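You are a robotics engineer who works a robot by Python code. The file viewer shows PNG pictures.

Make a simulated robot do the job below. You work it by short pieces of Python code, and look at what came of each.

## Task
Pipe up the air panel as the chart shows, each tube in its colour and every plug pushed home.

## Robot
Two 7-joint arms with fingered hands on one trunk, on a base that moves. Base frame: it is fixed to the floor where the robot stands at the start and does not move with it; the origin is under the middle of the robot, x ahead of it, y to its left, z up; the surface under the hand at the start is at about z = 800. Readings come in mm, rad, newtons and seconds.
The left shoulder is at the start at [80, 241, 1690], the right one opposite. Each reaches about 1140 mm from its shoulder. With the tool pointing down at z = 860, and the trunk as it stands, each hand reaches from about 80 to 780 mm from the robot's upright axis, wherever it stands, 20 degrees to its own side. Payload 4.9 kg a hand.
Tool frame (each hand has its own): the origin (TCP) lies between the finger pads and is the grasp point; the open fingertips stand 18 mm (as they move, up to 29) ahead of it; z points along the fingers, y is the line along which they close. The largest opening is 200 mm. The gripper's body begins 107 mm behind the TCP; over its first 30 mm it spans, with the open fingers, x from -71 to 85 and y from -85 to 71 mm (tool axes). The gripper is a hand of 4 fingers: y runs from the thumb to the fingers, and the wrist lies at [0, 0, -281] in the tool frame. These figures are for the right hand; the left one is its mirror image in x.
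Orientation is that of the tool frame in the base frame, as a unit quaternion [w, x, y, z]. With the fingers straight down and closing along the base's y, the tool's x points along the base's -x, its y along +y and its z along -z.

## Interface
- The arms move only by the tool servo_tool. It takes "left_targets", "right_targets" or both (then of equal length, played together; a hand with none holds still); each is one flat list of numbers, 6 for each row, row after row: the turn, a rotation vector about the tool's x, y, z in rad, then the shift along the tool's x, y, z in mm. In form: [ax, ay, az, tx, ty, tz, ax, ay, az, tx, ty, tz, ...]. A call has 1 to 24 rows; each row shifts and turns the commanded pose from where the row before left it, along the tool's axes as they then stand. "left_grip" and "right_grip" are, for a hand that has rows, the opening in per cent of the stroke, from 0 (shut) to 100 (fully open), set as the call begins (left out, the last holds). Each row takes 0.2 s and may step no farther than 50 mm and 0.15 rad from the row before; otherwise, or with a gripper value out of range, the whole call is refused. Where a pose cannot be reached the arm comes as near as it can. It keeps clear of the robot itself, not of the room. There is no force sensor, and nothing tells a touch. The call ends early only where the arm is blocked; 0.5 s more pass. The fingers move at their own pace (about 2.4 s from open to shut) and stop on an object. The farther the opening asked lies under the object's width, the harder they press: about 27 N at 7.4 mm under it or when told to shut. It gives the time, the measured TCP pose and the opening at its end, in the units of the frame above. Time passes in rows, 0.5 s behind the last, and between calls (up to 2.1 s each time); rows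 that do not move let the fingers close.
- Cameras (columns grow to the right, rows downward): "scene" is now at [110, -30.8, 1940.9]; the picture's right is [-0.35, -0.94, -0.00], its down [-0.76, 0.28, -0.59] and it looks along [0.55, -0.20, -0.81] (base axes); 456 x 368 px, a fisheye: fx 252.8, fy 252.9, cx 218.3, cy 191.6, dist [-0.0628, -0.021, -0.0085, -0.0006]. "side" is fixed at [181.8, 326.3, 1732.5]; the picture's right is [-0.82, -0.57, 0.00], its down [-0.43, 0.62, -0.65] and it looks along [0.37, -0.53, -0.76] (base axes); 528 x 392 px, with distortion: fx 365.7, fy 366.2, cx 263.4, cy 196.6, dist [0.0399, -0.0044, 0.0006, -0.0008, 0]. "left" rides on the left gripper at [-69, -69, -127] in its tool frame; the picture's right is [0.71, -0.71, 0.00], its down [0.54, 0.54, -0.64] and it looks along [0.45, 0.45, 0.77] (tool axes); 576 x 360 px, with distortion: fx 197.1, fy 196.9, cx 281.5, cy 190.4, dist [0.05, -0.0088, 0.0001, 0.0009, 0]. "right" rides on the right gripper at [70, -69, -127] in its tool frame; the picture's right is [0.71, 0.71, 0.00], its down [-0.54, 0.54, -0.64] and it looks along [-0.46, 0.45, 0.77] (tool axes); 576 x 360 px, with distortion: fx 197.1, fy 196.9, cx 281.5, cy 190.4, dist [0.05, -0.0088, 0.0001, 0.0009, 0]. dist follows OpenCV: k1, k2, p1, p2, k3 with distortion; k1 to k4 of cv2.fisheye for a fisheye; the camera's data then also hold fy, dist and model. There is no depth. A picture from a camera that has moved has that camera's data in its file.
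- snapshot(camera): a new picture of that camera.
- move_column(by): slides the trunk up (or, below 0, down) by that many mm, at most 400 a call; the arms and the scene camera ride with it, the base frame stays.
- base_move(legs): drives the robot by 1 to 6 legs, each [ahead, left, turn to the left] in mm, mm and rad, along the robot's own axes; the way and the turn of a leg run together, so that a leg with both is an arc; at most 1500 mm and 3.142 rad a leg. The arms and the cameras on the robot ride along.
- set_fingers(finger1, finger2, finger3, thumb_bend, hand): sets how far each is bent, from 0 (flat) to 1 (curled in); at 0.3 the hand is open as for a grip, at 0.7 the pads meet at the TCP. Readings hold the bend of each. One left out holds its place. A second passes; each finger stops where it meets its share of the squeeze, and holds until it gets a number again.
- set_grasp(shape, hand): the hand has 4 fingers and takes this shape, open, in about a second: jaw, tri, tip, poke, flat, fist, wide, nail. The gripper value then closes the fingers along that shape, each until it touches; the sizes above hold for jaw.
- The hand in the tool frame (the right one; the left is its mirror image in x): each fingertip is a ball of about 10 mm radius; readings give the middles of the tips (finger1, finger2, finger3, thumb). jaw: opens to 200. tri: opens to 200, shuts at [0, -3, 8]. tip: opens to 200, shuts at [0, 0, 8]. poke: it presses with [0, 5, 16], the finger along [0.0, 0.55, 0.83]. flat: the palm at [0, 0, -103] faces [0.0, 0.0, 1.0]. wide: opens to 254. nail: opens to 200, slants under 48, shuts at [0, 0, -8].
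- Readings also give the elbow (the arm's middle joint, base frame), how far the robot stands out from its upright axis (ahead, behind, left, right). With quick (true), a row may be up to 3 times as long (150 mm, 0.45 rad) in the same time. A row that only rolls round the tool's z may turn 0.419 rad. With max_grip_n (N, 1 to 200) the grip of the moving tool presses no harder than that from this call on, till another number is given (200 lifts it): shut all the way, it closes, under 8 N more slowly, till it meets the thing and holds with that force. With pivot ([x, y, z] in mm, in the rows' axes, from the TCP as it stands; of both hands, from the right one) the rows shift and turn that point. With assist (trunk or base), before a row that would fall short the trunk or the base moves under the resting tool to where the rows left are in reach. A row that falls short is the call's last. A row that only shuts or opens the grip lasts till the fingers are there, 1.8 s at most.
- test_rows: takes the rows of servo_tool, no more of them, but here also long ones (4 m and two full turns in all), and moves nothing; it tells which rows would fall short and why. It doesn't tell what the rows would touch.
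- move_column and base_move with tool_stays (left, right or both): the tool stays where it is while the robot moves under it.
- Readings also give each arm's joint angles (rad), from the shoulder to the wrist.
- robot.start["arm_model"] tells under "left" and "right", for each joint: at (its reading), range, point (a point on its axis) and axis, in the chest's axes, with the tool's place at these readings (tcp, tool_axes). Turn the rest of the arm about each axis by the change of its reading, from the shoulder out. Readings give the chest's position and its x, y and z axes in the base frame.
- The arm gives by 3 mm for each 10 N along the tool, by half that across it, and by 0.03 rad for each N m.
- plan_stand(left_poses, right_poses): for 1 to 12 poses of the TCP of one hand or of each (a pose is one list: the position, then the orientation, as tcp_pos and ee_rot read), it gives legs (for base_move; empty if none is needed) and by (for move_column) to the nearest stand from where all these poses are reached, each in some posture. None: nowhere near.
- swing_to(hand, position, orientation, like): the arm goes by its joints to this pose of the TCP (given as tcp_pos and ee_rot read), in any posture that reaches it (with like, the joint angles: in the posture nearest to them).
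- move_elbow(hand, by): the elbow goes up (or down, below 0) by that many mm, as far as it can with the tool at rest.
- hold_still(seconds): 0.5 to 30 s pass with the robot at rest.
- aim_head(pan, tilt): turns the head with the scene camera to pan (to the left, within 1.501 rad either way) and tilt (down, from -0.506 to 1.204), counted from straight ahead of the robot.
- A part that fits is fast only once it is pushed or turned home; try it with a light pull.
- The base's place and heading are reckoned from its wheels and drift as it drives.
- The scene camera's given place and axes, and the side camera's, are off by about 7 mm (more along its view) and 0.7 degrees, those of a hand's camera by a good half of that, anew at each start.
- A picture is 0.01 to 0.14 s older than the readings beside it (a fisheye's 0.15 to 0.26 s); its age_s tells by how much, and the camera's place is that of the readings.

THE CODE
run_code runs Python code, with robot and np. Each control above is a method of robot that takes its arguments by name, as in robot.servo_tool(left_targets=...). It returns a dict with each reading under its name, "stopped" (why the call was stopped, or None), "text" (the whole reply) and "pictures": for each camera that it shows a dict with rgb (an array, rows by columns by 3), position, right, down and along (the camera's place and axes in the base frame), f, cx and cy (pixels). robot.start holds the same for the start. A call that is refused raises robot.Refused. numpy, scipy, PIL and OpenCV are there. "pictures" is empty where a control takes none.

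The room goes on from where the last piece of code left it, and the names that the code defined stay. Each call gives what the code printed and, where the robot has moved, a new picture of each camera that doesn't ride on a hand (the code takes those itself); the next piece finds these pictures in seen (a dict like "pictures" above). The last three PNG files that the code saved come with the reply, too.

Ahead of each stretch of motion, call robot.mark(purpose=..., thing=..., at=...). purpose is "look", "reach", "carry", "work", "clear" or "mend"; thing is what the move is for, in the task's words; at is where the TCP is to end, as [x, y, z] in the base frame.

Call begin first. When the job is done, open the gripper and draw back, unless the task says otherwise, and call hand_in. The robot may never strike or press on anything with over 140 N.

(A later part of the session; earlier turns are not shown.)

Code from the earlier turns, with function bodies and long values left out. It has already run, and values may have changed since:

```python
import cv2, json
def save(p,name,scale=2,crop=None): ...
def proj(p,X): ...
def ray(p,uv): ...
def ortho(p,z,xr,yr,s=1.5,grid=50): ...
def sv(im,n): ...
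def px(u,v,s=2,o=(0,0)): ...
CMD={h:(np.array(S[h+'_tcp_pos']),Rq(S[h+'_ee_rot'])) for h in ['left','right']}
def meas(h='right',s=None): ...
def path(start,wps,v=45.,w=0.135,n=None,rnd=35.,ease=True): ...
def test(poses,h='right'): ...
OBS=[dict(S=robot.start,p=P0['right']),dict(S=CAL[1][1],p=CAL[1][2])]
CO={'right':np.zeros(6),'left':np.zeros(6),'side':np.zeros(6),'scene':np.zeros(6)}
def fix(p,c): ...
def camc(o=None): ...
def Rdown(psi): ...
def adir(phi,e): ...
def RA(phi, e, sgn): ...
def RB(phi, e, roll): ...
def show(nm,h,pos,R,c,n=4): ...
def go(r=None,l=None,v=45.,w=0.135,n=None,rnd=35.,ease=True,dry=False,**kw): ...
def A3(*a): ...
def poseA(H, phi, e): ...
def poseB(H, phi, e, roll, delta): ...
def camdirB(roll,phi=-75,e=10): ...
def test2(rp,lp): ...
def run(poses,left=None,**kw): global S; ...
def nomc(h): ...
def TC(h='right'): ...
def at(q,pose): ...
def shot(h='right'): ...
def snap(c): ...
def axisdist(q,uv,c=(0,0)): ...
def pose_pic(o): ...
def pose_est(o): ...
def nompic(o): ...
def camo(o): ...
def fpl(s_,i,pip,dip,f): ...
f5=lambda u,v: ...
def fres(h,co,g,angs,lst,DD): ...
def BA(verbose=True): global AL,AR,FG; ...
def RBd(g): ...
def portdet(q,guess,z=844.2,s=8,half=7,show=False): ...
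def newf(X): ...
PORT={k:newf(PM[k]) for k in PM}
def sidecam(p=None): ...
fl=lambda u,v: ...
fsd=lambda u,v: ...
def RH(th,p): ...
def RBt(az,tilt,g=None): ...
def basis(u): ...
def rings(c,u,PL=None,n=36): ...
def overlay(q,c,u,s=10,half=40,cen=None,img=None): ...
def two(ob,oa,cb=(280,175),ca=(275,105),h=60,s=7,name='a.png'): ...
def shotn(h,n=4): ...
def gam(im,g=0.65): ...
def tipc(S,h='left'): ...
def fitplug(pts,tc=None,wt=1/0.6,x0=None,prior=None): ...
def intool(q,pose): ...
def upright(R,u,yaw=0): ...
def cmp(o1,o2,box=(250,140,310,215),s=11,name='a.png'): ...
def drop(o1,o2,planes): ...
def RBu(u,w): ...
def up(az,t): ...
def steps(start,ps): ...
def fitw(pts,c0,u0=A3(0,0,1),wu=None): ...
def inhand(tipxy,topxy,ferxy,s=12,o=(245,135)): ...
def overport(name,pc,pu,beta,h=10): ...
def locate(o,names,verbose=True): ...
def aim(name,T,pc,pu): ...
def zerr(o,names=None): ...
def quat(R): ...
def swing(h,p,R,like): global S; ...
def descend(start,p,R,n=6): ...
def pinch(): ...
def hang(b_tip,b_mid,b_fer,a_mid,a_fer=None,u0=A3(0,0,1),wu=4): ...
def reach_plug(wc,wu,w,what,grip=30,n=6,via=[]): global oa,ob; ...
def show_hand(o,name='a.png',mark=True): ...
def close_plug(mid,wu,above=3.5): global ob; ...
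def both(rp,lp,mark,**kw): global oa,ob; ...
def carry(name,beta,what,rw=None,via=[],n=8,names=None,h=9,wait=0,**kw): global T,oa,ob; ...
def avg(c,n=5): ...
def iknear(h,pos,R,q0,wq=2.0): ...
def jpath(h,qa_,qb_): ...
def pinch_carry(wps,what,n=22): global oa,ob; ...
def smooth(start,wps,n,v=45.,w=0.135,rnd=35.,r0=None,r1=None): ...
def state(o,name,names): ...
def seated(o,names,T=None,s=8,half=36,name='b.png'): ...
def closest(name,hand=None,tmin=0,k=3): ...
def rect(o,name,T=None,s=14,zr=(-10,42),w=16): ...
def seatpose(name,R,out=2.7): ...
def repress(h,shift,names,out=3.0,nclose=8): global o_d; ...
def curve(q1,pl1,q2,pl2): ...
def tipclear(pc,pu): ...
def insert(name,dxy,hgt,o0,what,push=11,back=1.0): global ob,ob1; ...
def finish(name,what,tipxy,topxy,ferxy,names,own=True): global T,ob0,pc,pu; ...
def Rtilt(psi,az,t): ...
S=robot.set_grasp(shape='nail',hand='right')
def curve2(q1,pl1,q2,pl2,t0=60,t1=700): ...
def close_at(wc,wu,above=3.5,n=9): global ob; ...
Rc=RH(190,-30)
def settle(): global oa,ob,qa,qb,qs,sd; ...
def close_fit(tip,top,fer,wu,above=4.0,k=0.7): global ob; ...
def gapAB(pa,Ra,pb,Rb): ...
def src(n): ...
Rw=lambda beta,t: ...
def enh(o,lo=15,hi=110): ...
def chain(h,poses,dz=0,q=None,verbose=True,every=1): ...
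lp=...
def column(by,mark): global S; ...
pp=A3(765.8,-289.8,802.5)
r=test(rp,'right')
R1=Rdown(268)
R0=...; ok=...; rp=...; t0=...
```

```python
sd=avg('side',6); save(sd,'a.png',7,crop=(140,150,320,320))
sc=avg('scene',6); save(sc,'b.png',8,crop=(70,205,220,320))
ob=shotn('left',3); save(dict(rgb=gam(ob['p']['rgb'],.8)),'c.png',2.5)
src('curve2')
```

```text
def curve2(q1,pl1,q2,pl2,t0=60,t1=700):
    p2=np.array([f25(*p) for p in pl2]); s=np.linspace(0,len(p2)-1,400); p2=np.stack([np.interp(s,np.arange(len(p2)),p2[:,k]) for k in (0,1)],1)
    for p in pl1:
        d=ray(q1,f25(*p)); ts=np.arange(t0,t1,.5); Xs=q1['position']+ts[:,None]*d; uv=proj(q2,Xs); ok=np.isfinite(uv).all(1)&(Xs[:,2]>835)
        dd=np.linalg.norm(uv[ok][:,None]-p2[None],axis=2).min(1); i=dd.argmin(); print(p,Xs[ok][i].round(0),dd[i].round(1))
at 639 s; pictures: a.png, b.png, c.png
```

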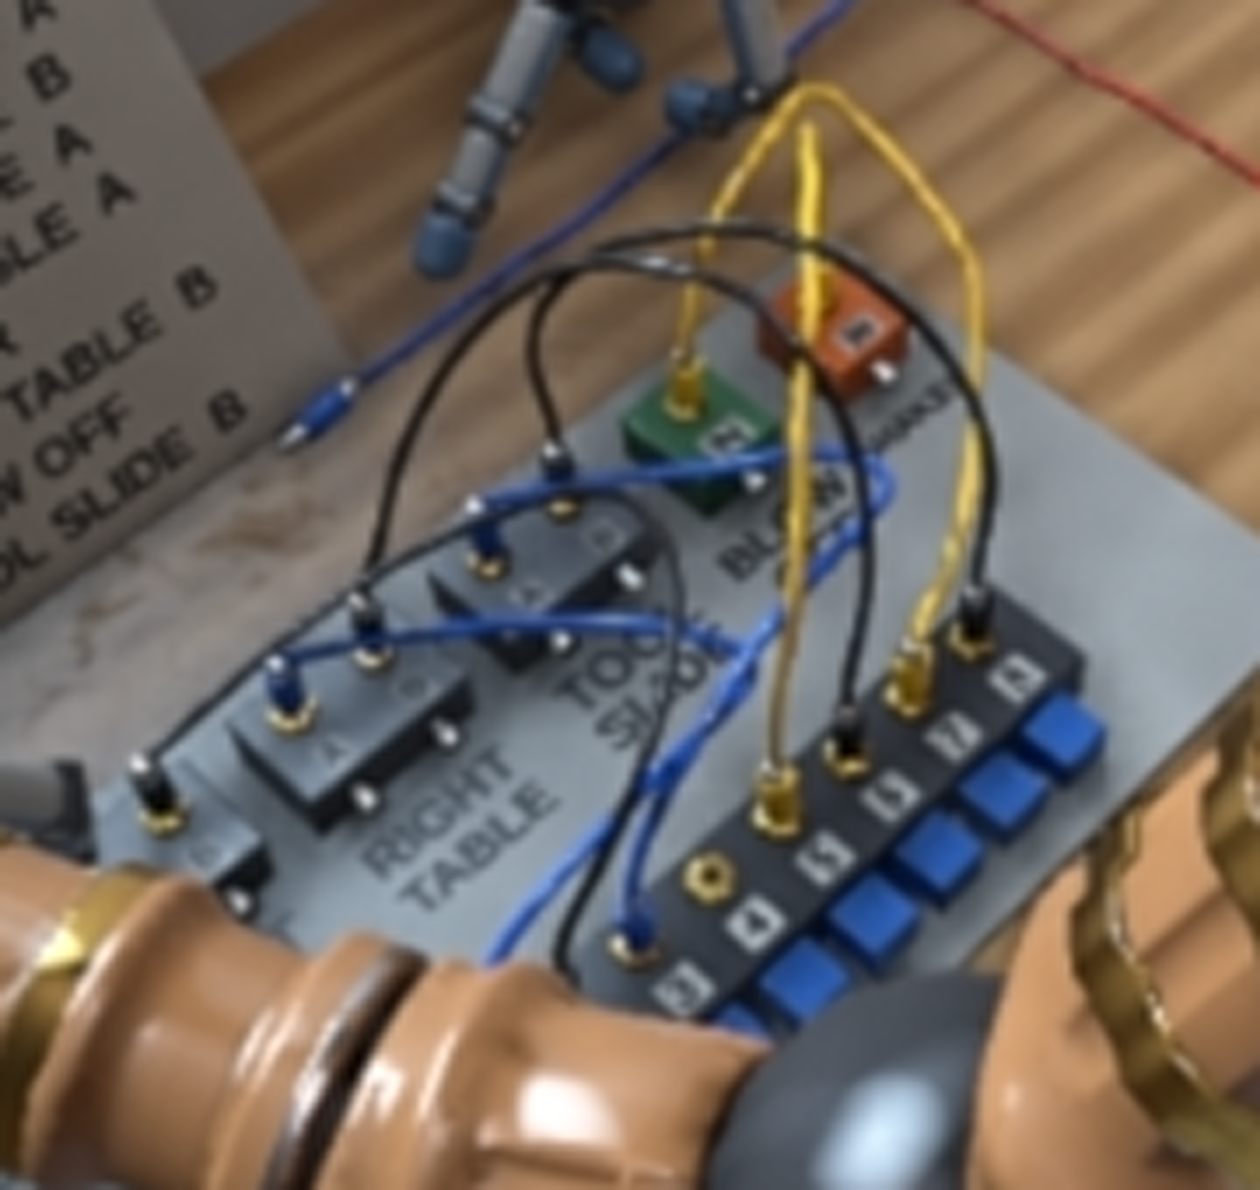

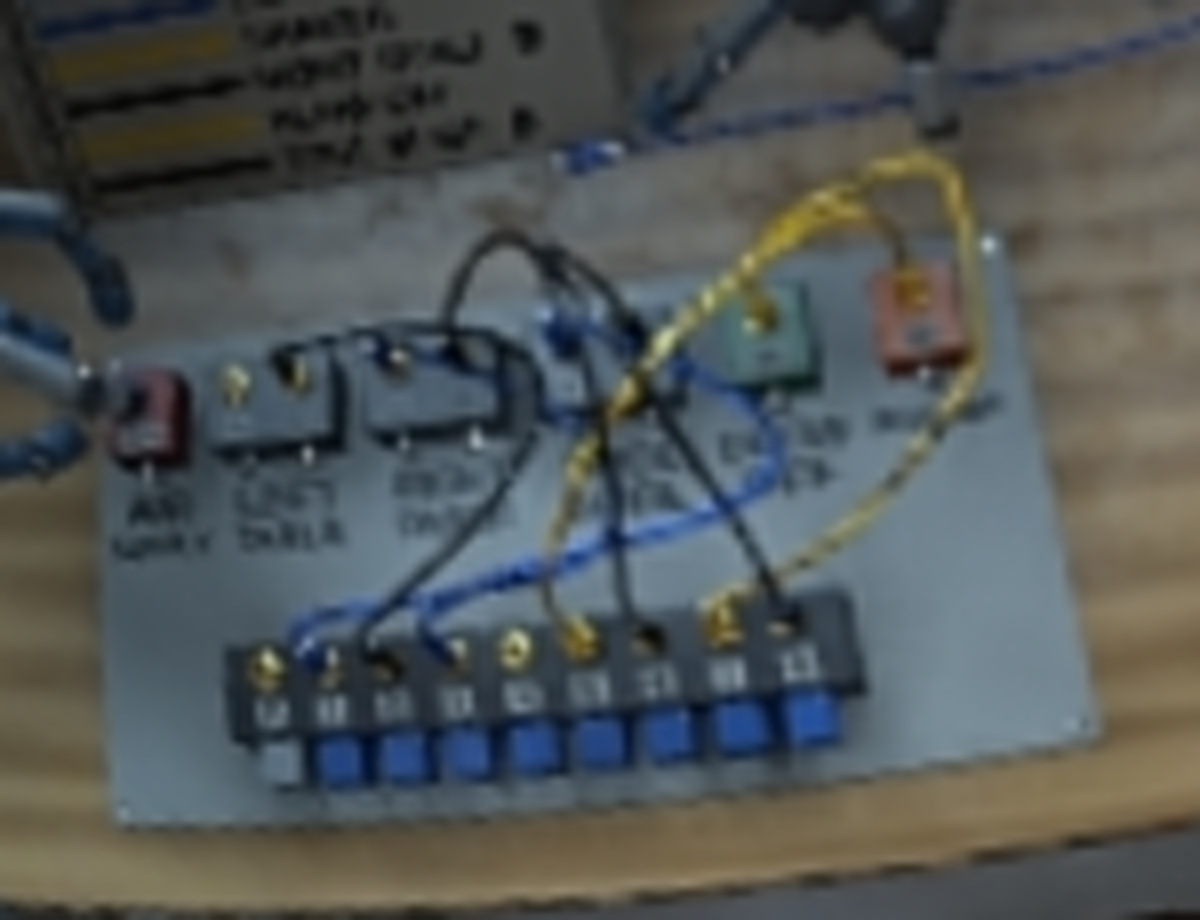

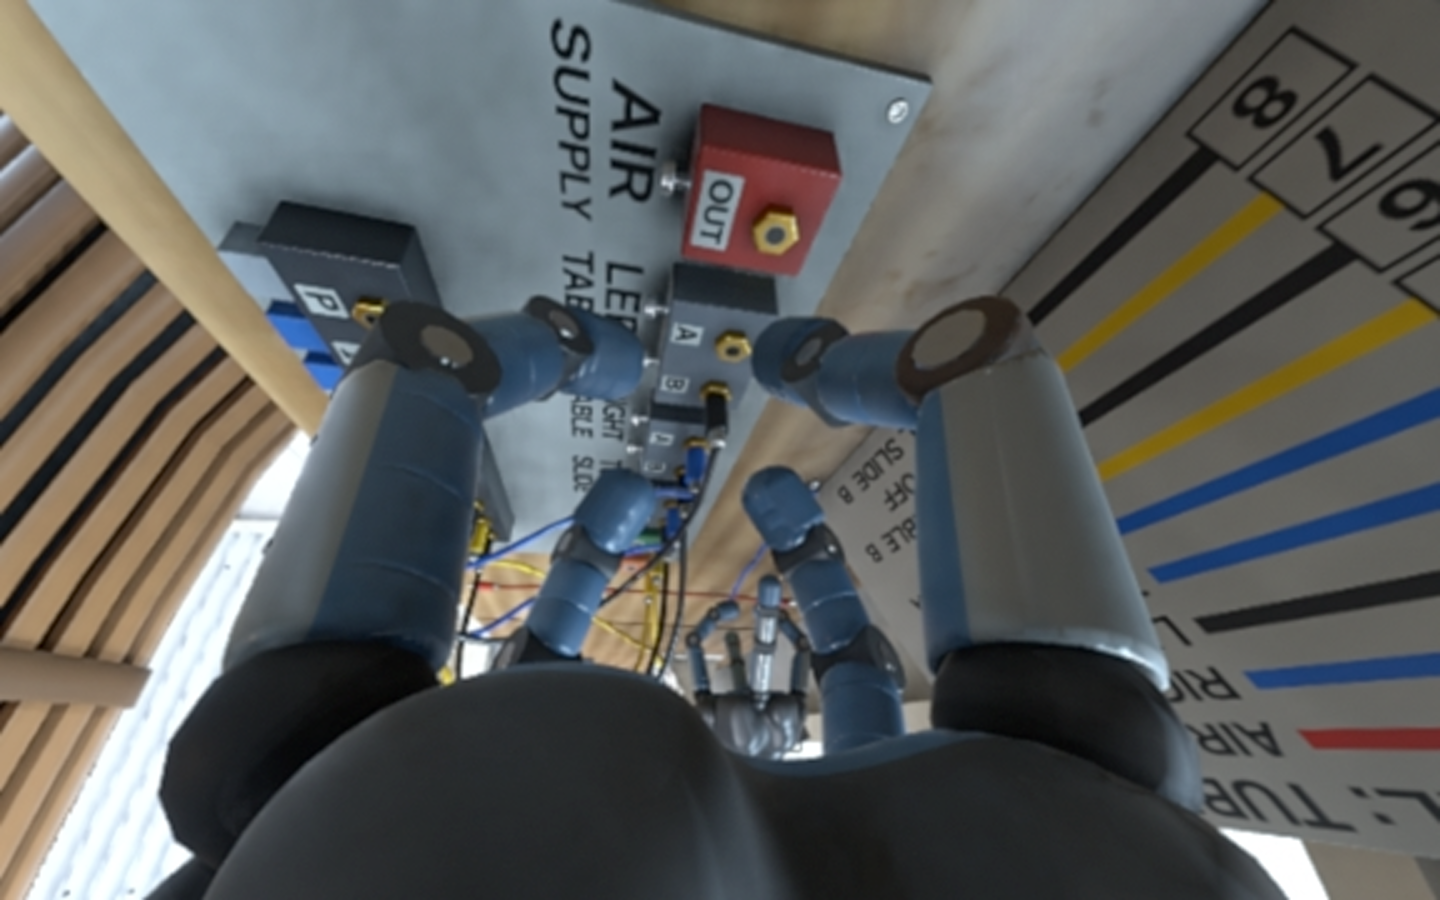

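```python
print(CO.keys())
qs=sidecam(sd); qc=fix(sc,CO['scene']) if 'scene' in CO else sc
fs=lambda u,v:px(u,v,7,(140,150)); fc=lambda u,v:px(u,v,8,(70,205))
for n_,uv in [('4',(514,648)),('P',(266,668)),('LA',(237,382))]: print(n_,proj(qc,PORT[n_]).round(1),fc(*uv).round(1))
print('side',proj(qs,PORT['4']).round(1),fs(709,875).round(1))
offc=np.mean([proj(qc,PORT[n_])-fc(*uv) for n_,uv in [('4',(514,648)),('P',(266,668)),('LA',(237,382))]],0); offs=proj(qs,PORT['4'])-fs(709,875)
def curve3(pl1,pl2):
    p2=np.array([fc(*p)+offc for p in pl2]); s=np.linspace(0,len(p2)-1,400); p2=np.stack([np.interp(s,np.arange(len(p2)),p2[:,k]) for k in (0,1)],1); out=[]
    for p in pl1:
        d=ray(qs,fs(*p)+offs); ts=np.arange(500,1300,.5); Xs=qs['position']+ts[:,None]*d; uv=proj(qc,Xs); ok=np.isfinite(uv).all(1)&(Xs[:,2]>850)&(Xs[:,2]<1120)
        dd=np.linalg.norm(uv[ok][:,None]-p2[None],axis=2).min(1); i=dd.argmin(); print(p,Xs[ok][i].round(0),dd[i].round(1)); out.append(Xs[ok][i])
    return np.array(out)
print('2-LB'); L2=curve3([(562,940),(600,860),(645,760),(675,660),(670,560),(610,492),(520,503),(420,545),(300,630),(200,715)],[(365,635),(420,575),(490,495),(535,420),(525,360),(470,330),(400,328),(330,338),(285,355)])
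print('3-TA'); L3=curve3([(633,890),(655,800),(700,730),(760,645),(820,570),(875,510),(870,462),(780,460),(640,480)],[(425,615),(450,595),(550,565),(650,535),(750,495),(778,450),(740,400),(660,360),(590,325)])
print('5-SH'); L5=curve3([(778,740),(790,620),(798,480),(808,340),(812,220)],[(552,615),(548,560),(570,480),(620,405),(700,305),(770,235),(840,205)])
print('6-RB'); L6=curve3([(852,690),(866,560),(850,430),(790,330),(700,272),(600,262),(480,320),(400,450)],[(628,610),(615,500),(600,400),(575,300),(540,250),(505,235),(465,265),(448,325)])
```

```text
dict_keys(['right', 'left', 'side', 'scene'])
4 [134.2 285.8] [133.8 285.6]
P [102.6 288.1] [102.8 288.1]
LA [ 98.8 252.2] [ 99.2 252.3]
side [240.9 274.7] [240.9 274.6]
2-LB
(562, 940) [516.  27. 891.] 0.2
(600, 860) [512.   6. 922.] 0.0
(645, 760) [510. -20. 955.] 0.0
(675, 660) [518. -49. 975.] 0.1
(670, 560) [548. -84. 971.] 0.1
(610, 492) [ 595. -106.  952.] 0.0
(520, 503) [634. -96. 927.] 0.0
(420, 545) [666. -69. 904.] 0.0
(300, 630) [691. -21. 882.] 0.0
(200, 715) [705.  24. 866.] 0.0
3-TA
(633, 890) [512.  -7. 881.] 2.8
(655, 800) [511. -24. 921.] 0.0
(700, 730) [502. -41. 955.] 0.0
(760, 645) [ 486.  -57. 1002.] 0.2
(820, 570) [ 535. -159.  889.] 0.0
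(875, 510) [ 451.  -75. 1086.] 0.0
(870, 462) [ 543. -206.  903.] 0.0
(780, 460) [ 589. -204.  873.] 0.0
(640, 480) [ 635. -166.  865.] 0.1
5-SH
(778, 740) [498. -79. 901.] 0.5
(790, 620) [502. -96. 957.] 0.0
(798, 480) [ 516. -121. 1002.] 0.0
(808, 340) [ 537. -158. 1030.] 0.0
(812, 220) [ 565. -199. 1040.] 0.0
6-RB
(852, 690) [ 490. -117.  893.] 1.1
(866, 560) [ 494. -132.  958.] 0.0
(850, 430) [ 511. -146. 1010.] 0.0
(790, 330) [ 543. -154. 1035.] 0.1
(700, 272) [ 583. -155. 1040.] 0.1
(600, 262) [ 589. -110. 1083.] 0.0
(480, 320) [ 664. -119.  995.] 0.3
(400, 450) [681. -82. 941.] 0.0
at 639 s; pictures: none, as the robot has not moved
```

```python
def desc(h,R):
    if h=='left':
        w=-R[:,2]; cam=R@A3(-1,-1,0); return f'beta {np.degrees(np.arctan2(cam[1],cam[0]))%360:.0f} tilt {np.degrees(np.arccos(w[2])):.0f}'
    x=R[:,0]; return f'RH({np.degrees(np.arctan2(x[1],x[0]))%360:.0f},{np.degrees(np.arcsin(x[2])):.0f})'
last={}
for o in OBS:
    if o['S']['time']>553 and o['S']['time']<603:
        h=o['h']; k=(tuple(o['cmd'][0].round(0)),desc(h,o['cmd'][1]))
        if last.get(h)!=k: print(o['S']['time'],h,o['cmd'][0].round(0),k[1],o['S'][h+'_gripper_width']); last[h]=k
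```

```text
555.2 right [ 697. -520.  802.] RH(174,0) 17.4
555.2 left [675.  85. 945.] beta 94 tilt 22 55.6
558.5 right [ 697. -520.  872.] RH(174,0) 0.0
564.8 right [ 555. -375. 1235.] RH(190,-30) 0.0
564.8 left [408. 105. 985.] beta 142 tilt 29 55.6
576.5 right [ 540.  107. 1180.] RH(225,-20) 0.0
586.0 left [453.  43. 928.] beta 162 tilt 28 55.6
589.6 left [455.  46. 925.] beta 162 tilt 28 9.1
593.3 right [ 597.   55. 1110.] RH(228,-18) 0.0
593.3 left [513.  33. 891.] beta 171 tilt 16 9.0
599.2 left [513.  33. 875.] beta 171 tilt 16 9.1
601.5 left [513.  33. 868.] beta 171 tilt 16 9.6
at 639 s; pictures: none, as the robot has not moved
```

```python
pp=A3(792.0,-357,802.5); R0=Rdown(268)
rp=descend(CMD['right'],pp,R0,8)
rp=path(CMD['right'],[(pp+A3(0,0,32),R0),(pp+A3(0,0,12),R0)],n=5,rnd=8)+[(pp+A3(0,0,5),R0),(pp,R0)]
r=test(rp,'right')
if 'every row' in r['text']:
    robot.mark(purpose='reach',thing='middle of the blue tube',at=pp.round().tolist())
    run(rp,None)
    run([(pp,R0)],None,right_grip=0,max_grip_n=5); print(S['right_fingertips'])
    robot.mark(purpose='carry',thing='blue tube for 4 to LEFT TABLE A',at=[529.,32.,1180.])
    run([(pp+A3(0,0,k),R0) for k in (8,16,24,36)],None); print(S['right_fingertips'])
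    oa=shotn('right',2); save(oa['p'],'a.png',2.5)
```

```text
every row is in reach
right fingertips at the last pose, as now bent (base frame): [[786.0, -502.0, 816.0], [773.0, -356.0, 811.0], [796.0, -210.0, 816.0], [809.0, -357.0, 811.0]]
t 641.1 right [ 791.9 -356.2  802. ] err [-0.1  0.8 -0.5] [-0.3 -0.2  0.1] q [0.18, 0.99, -1.88, 0.7, 1.38, -0.94, -2.43] w 17.5 chest 1590.6
t 642.4 right [ 791.1 -356.8  803.3] err [-0.9  0.2  0.8] [-0.2 -0.1  0.1] q [0.18, 0.99, -1.88, 0.7, 1.38, -0.94, -2.43] w 0.2 chest 1590.6
[[143.9, 0.4, -11.6], [0.1, 10.3, -7.3], [-144.1, -0.7, -10.7], [0.5, -7.7, -6.7]]
t 644.0 right [ 791.5 -356.4  839.3] err [-0.5  0.6  0.8] [-0.3 -0.2  0.1] q [0.26, 1.06, -1.93, 0.86, 1.36, -0.98, -2.34] w 0.2 chest 1590.7
[[120.9, -0.1, 3.5], [0.1, 10.3, -7.3], [-121.1, 0.6, 4.2], [0.5, -7.7, -6.7]]
at 645 s; pictures: scene, side, a.png
```

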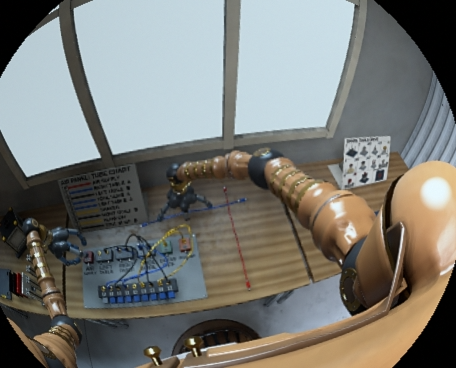

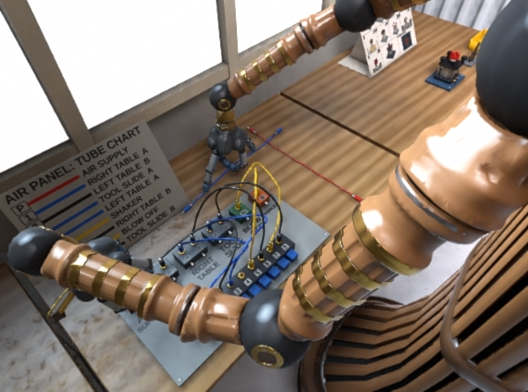

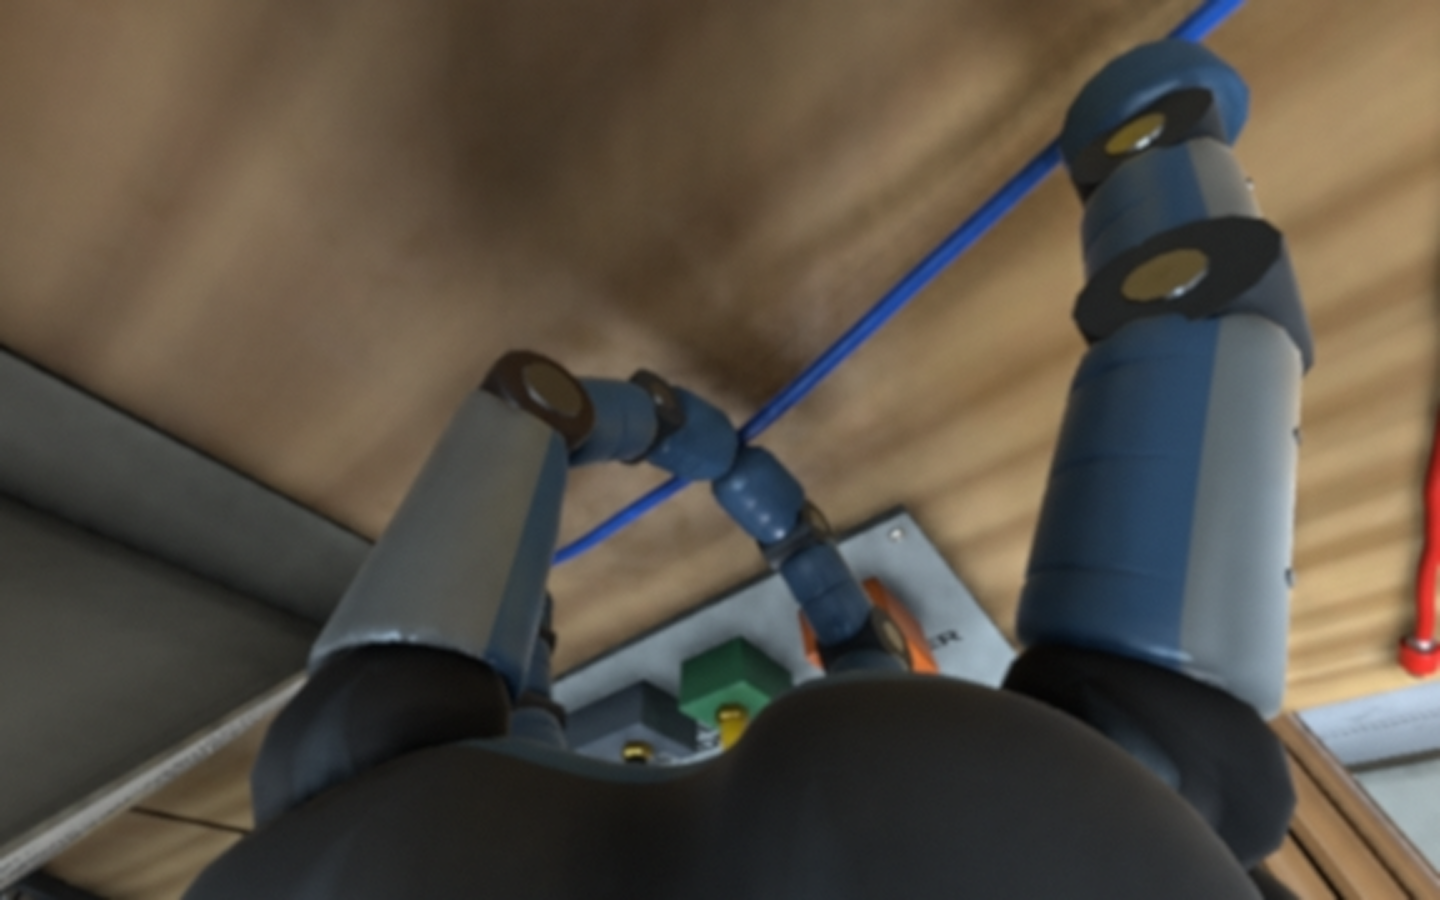

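```python
what='blue tube for 4 to LEFT TABLE A'
column(60,('carry',what,CMD['right'][0]+A3(0,0,60)))
w1=[(A3(790,-440,975),RH(264,-2)),(A3(775,-535,1080),RH(250,-8)),(A3(670,-505,1178),RH(214,-22)),(A3(555,-375,1235),Rc)]
rp=smooth(CMD['right'],w1,22,r0=4,r1=6)
lp=smooth(CMD['left'],[(A3(560,190,1002),Rw(115,26)),(A3(430,125,992),Rw(135,29)),(A3(397,30,985),Rw(142,29))],18,r0=5,r1=6)
ok=both(rp,lp,('carry',what,w1[-1][0]))
sd=avg('side',2); save(sd,'c.png',2.5); print(S['right_fingertips'])
```

```text
None [60.7, -263.2, 1649.7] 646.1
left [3.5 0.4 1. ]
right [-0.9  0.9  1.2]
R (np.float64(38.9), np.float64(0.117))
L (np.float64(29.7), np.float64(0.09))
t 652.2 right [ 554.1 -373.5 1236. ] err [-0.9  1.5  1. ] [-0.4  0.1  0.3] q [1.0, 1.04, -1.95, 2.52, 0.45, -1.68, -0.29] w 0.2 chest 1649.2
t 652.2 left [399.1  28.2 985.2] err [ 2.1 -1.8  0.2] [ 0.2 -0.2  0.1] q [1.36, -0.63, -0.32, 2.19, 0.31, -1.68, -2.52] w 56.7 chest 1649.2
[[120.9, -0.1, 3.5], [0.1, 10.3, -7.3], [-121.1, 0.6, 4.2], [0.5, -7.7, -6.7]]
at 655 s; pictures: scene, side, a.png, b.png, c.png
```

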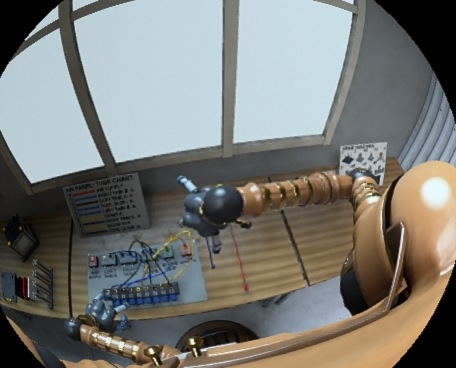

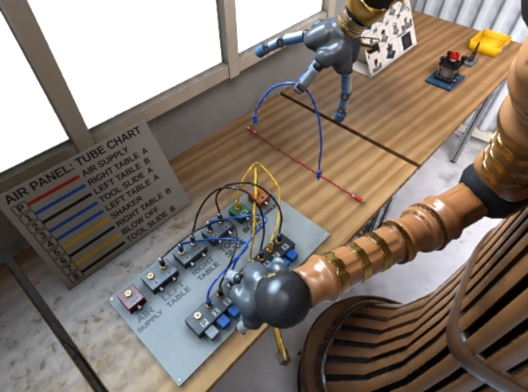

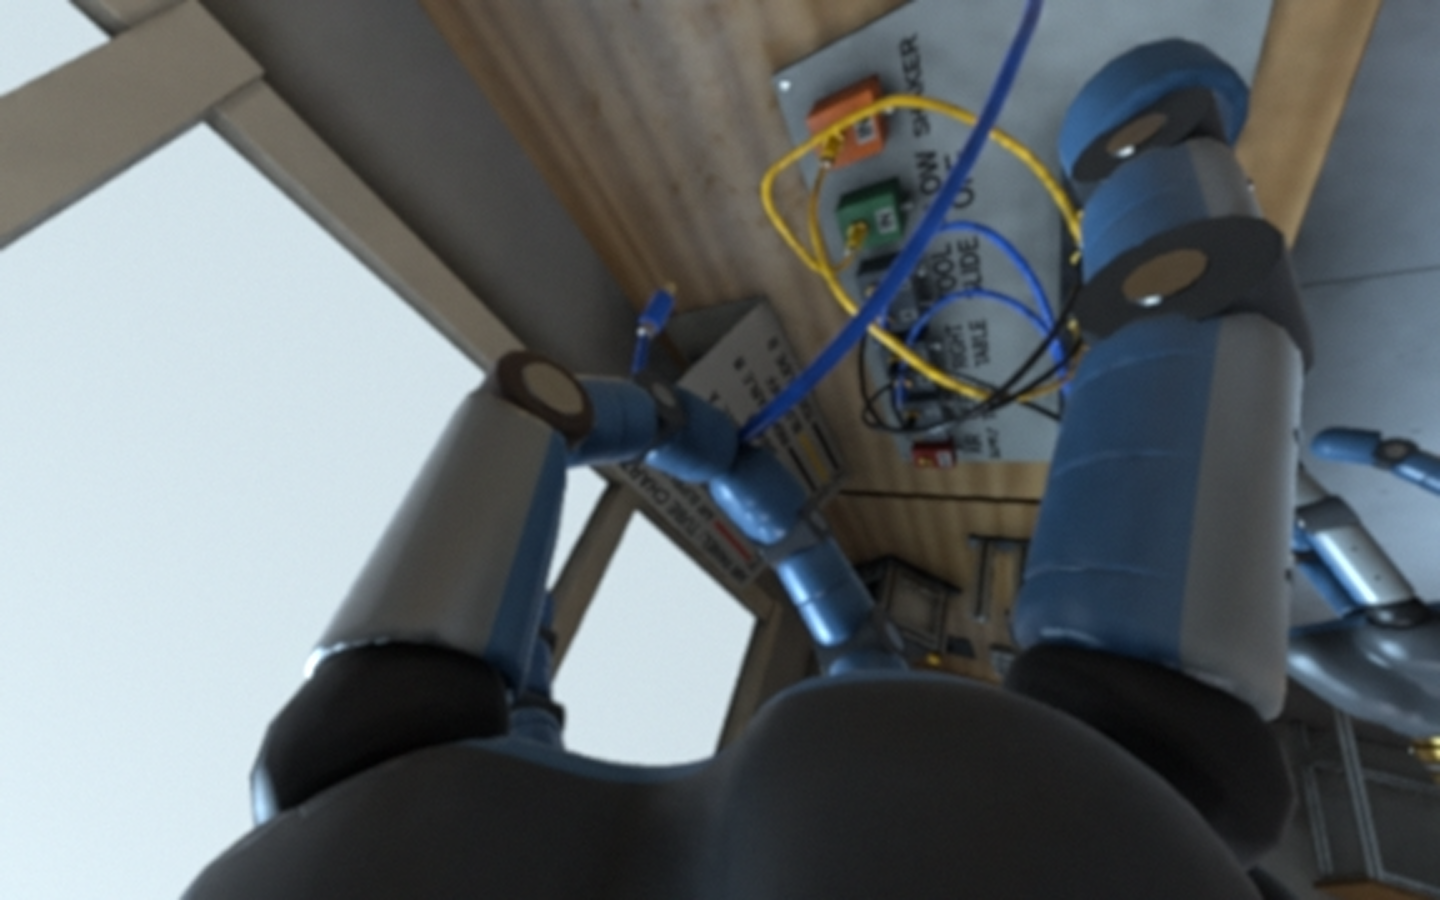

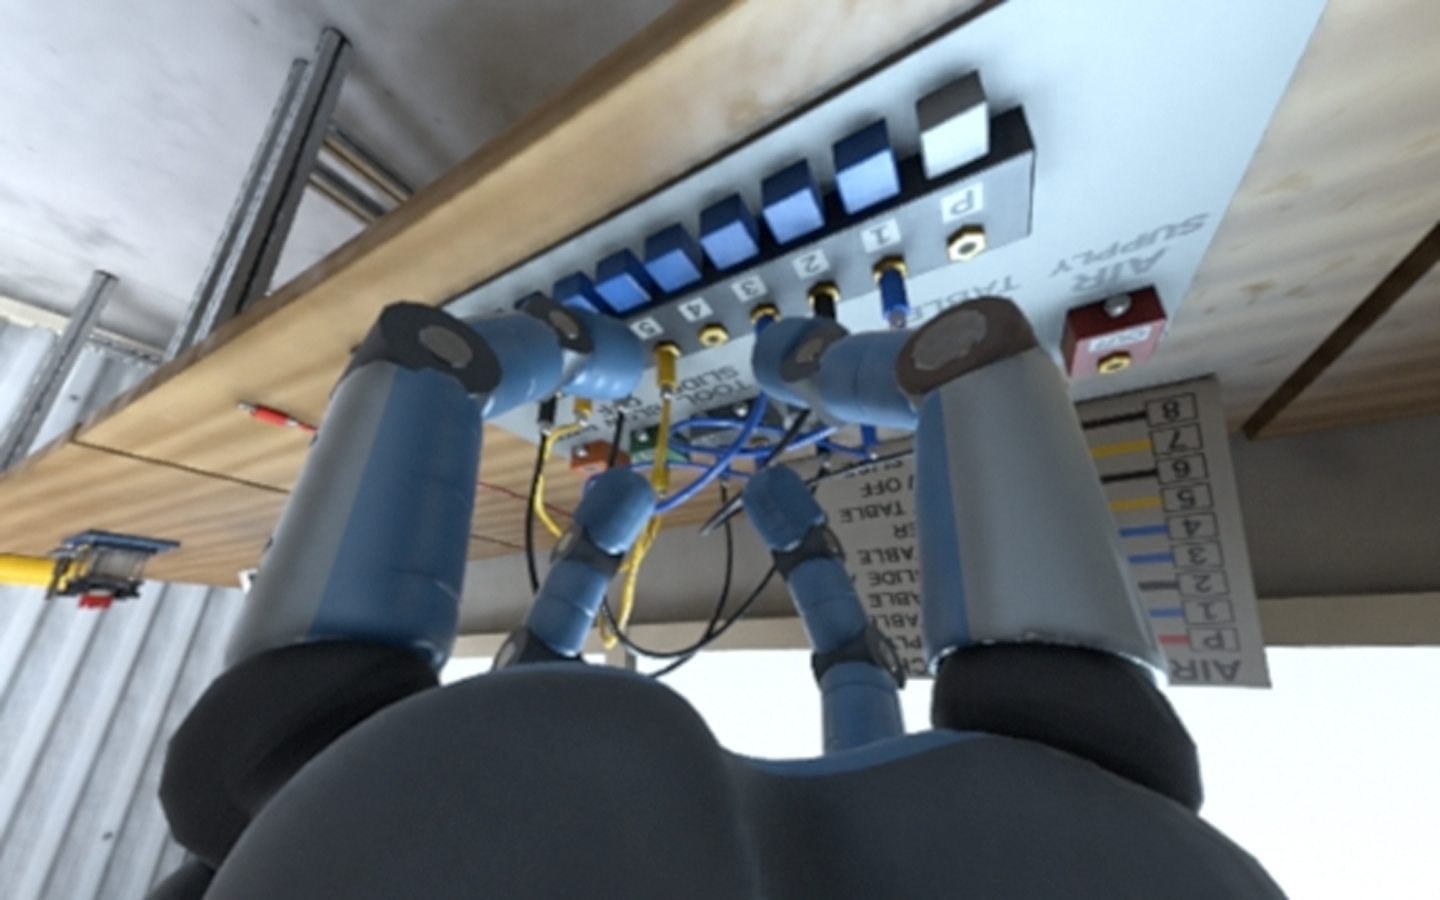

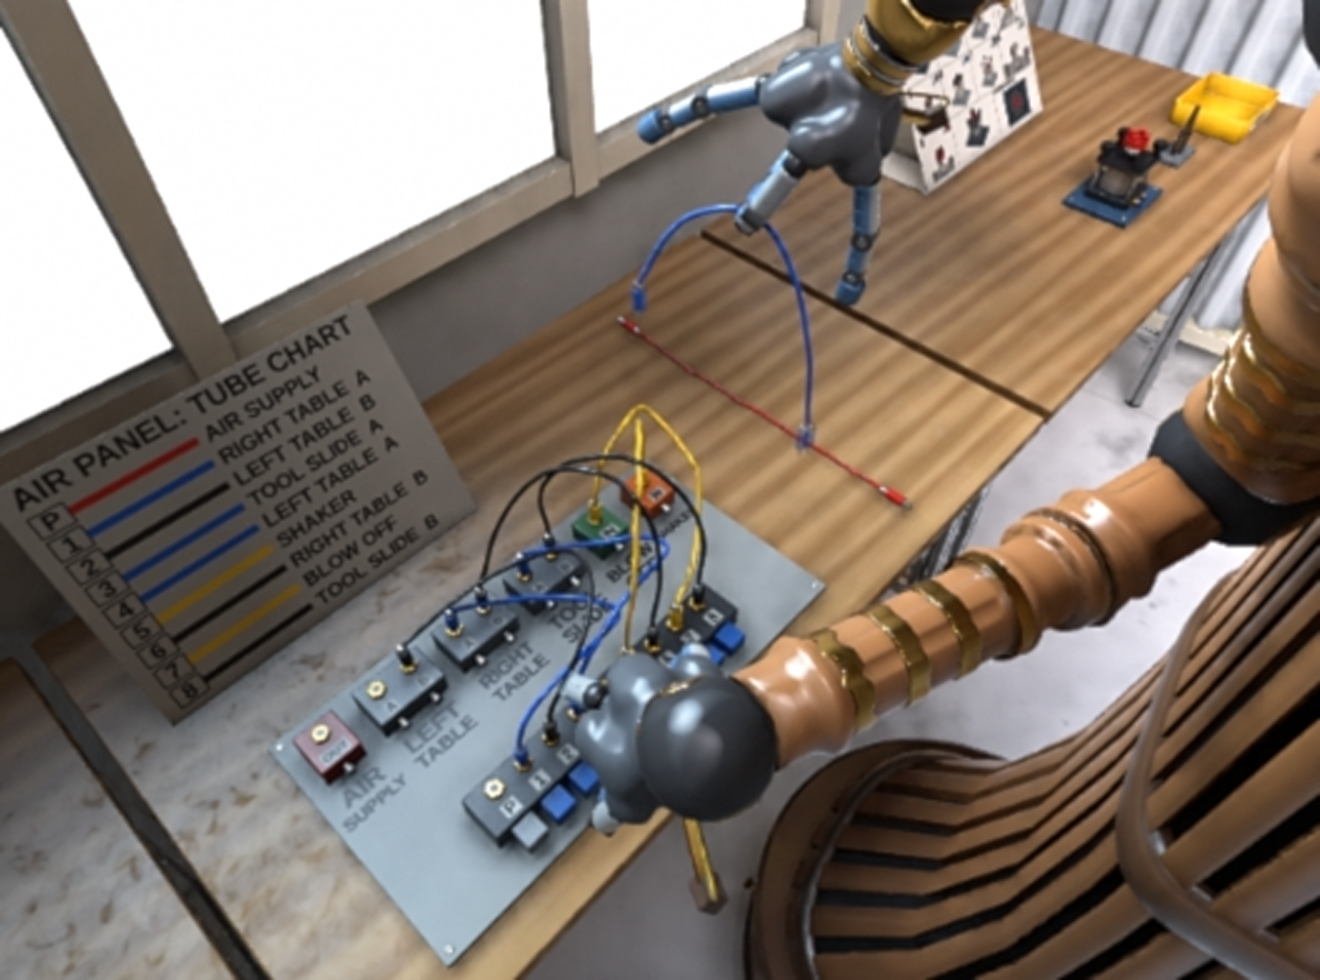

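```python
w2=[(A3(522,-255,1270),Rc),(A3(518,-120,1278),RH(195,-29)),(A3(523,-30,1250),RH(209,-25)),(A3(529,32,1180),RH(225,-20))]
rp=smooth(CMD['right'],w2,22,r0=4,r1=11)
for p,R in rp[9::3]: gapAB(p,R,*CMD['left'])
ok=both(rp,None,('carry',what,w2[-1][0]))
if ok: settle()
```

```text
f1 s134 187; f1m s187 241; f3 s174 342; f3m s219 337; tcp s164 257; k2 s227 238; kt s188 323
f1 s135 129; f1m s188 184; f3 s182 290; f3m s224 279; tcp s168 199; k2 s232 180; kt s188 264
f1 s108 94; f1m s160 135; f3 s162 244; f3m s203 245; tcp s145 149; k2 s209 146; kt s162 212
f1 s91 78; f1m s143 111; f3 s149 224; f3m s188 232; tcp s129 127; k2 s194 133; kt s146 189
f1 s88 76; f1m s140 108; f3 s147 221; f3m s186 228; tcp s127 125; k2 s191 131; kt s143 185
R (np.float64(31.4), np.float64(0.084))
t 663.7 right [ 527.7   33.2 1179.7] err [-1.3  1.2 -0.3] [-0.2 -0.3  0.3] q [-0.06, 1.21, -1.72, 1.78, 0.87, -1.36, -0.43] w 0.2 chest 1648.9
frames 8
at 670 s; pictures: scene, side, a.png, b.png, c.png
```

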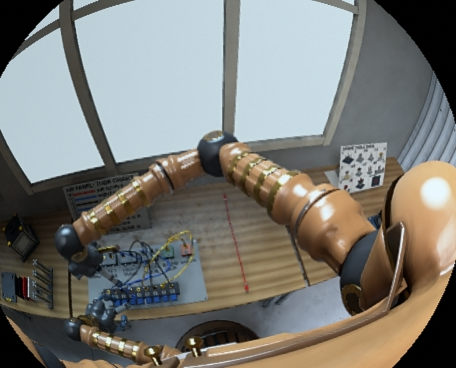

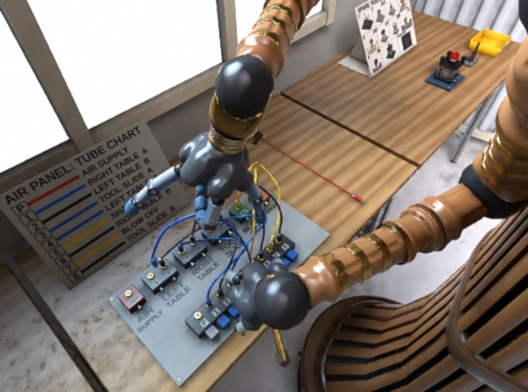

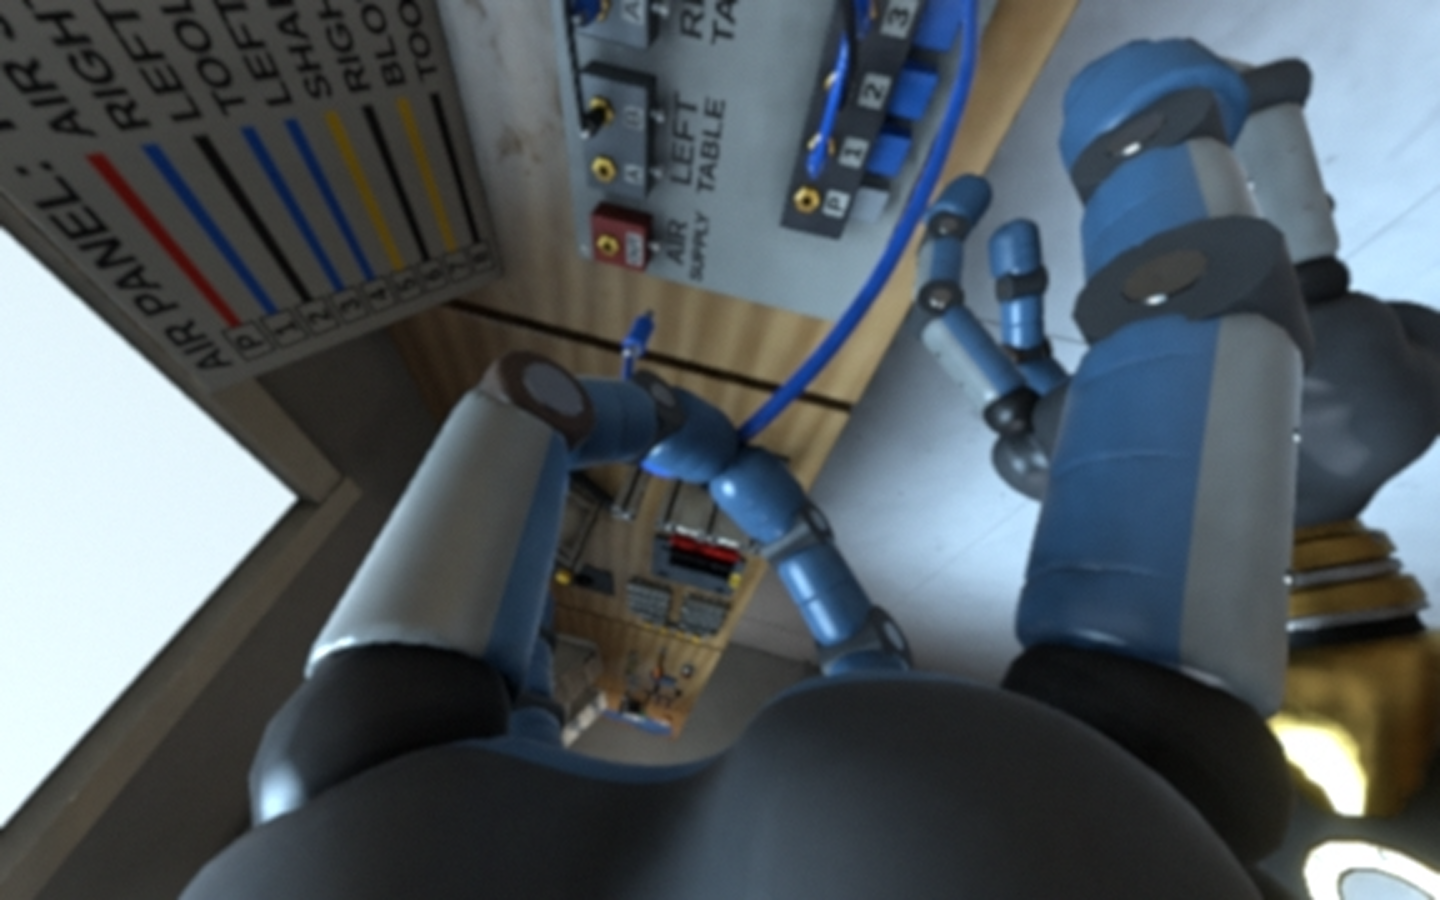

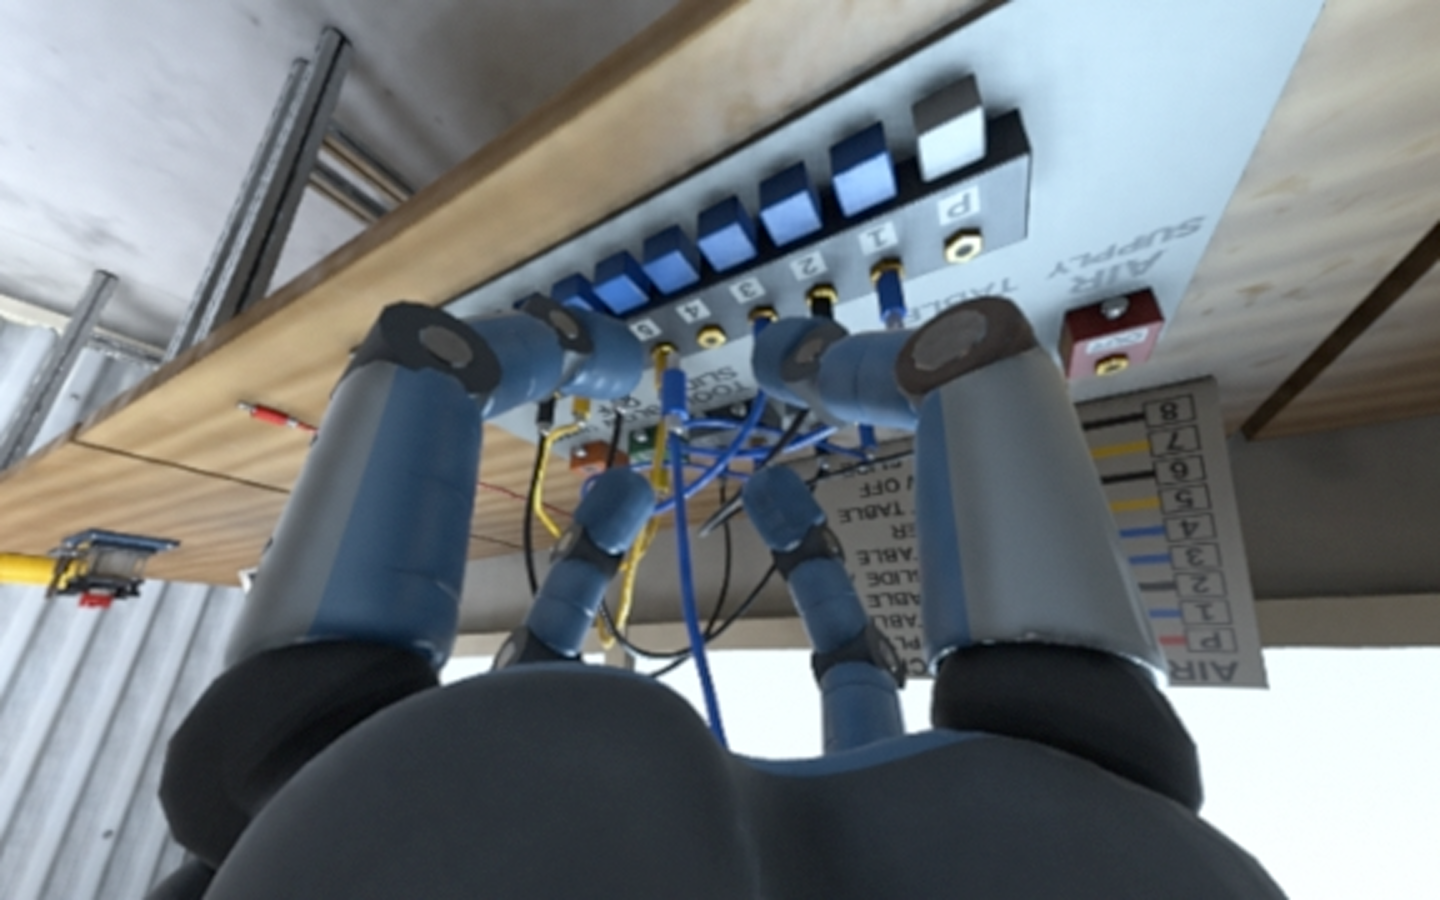

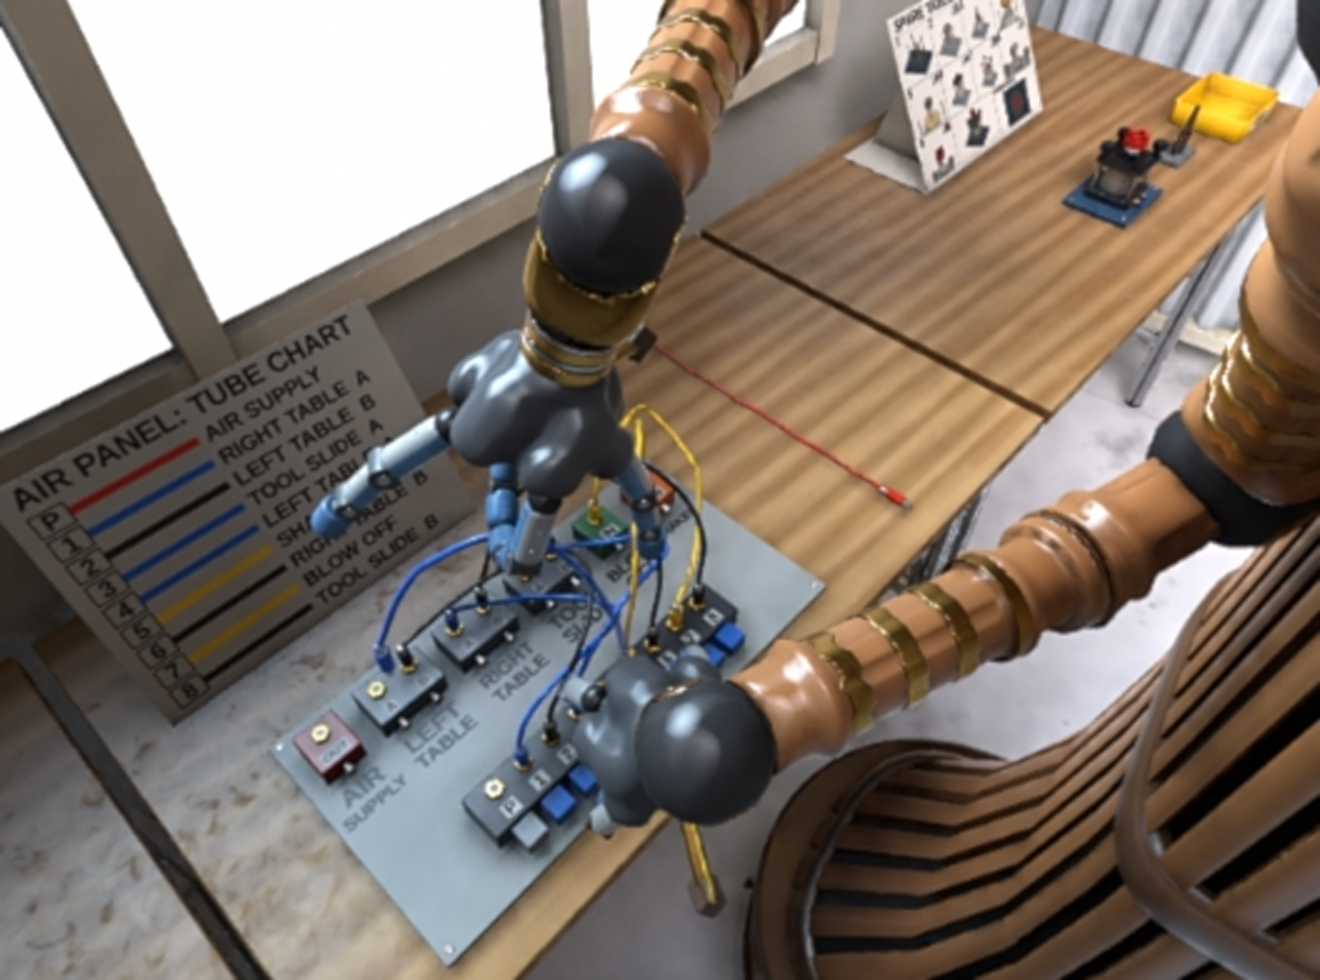

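```python
fr=[]
for i in range(5):
    ob=shot('left'); fr.append(cv2.resize(gam(ob['p']['rgb'][125:185,255:290]),None,fx=9,fy=9,interpolation=cv2.INTER_CUBIC))
sv(np.hstack(fr),'a.png')
sc=avg('scene',5); save(sc,'b.png',10,crop=(80,260,180,345)); qc=fix(sc,CO['scene']); qb=camo(ob)
print(proj(qc,A3(446,-33,916)),proj(qc,PORT['P']),proj(qc,PORT['4']))
```

```text
[134.4288361  298.40577877] [107.85542269 291.25329064] [138.18644747 289.01951081]
at 670 s; pictures: a.png, b.png
```

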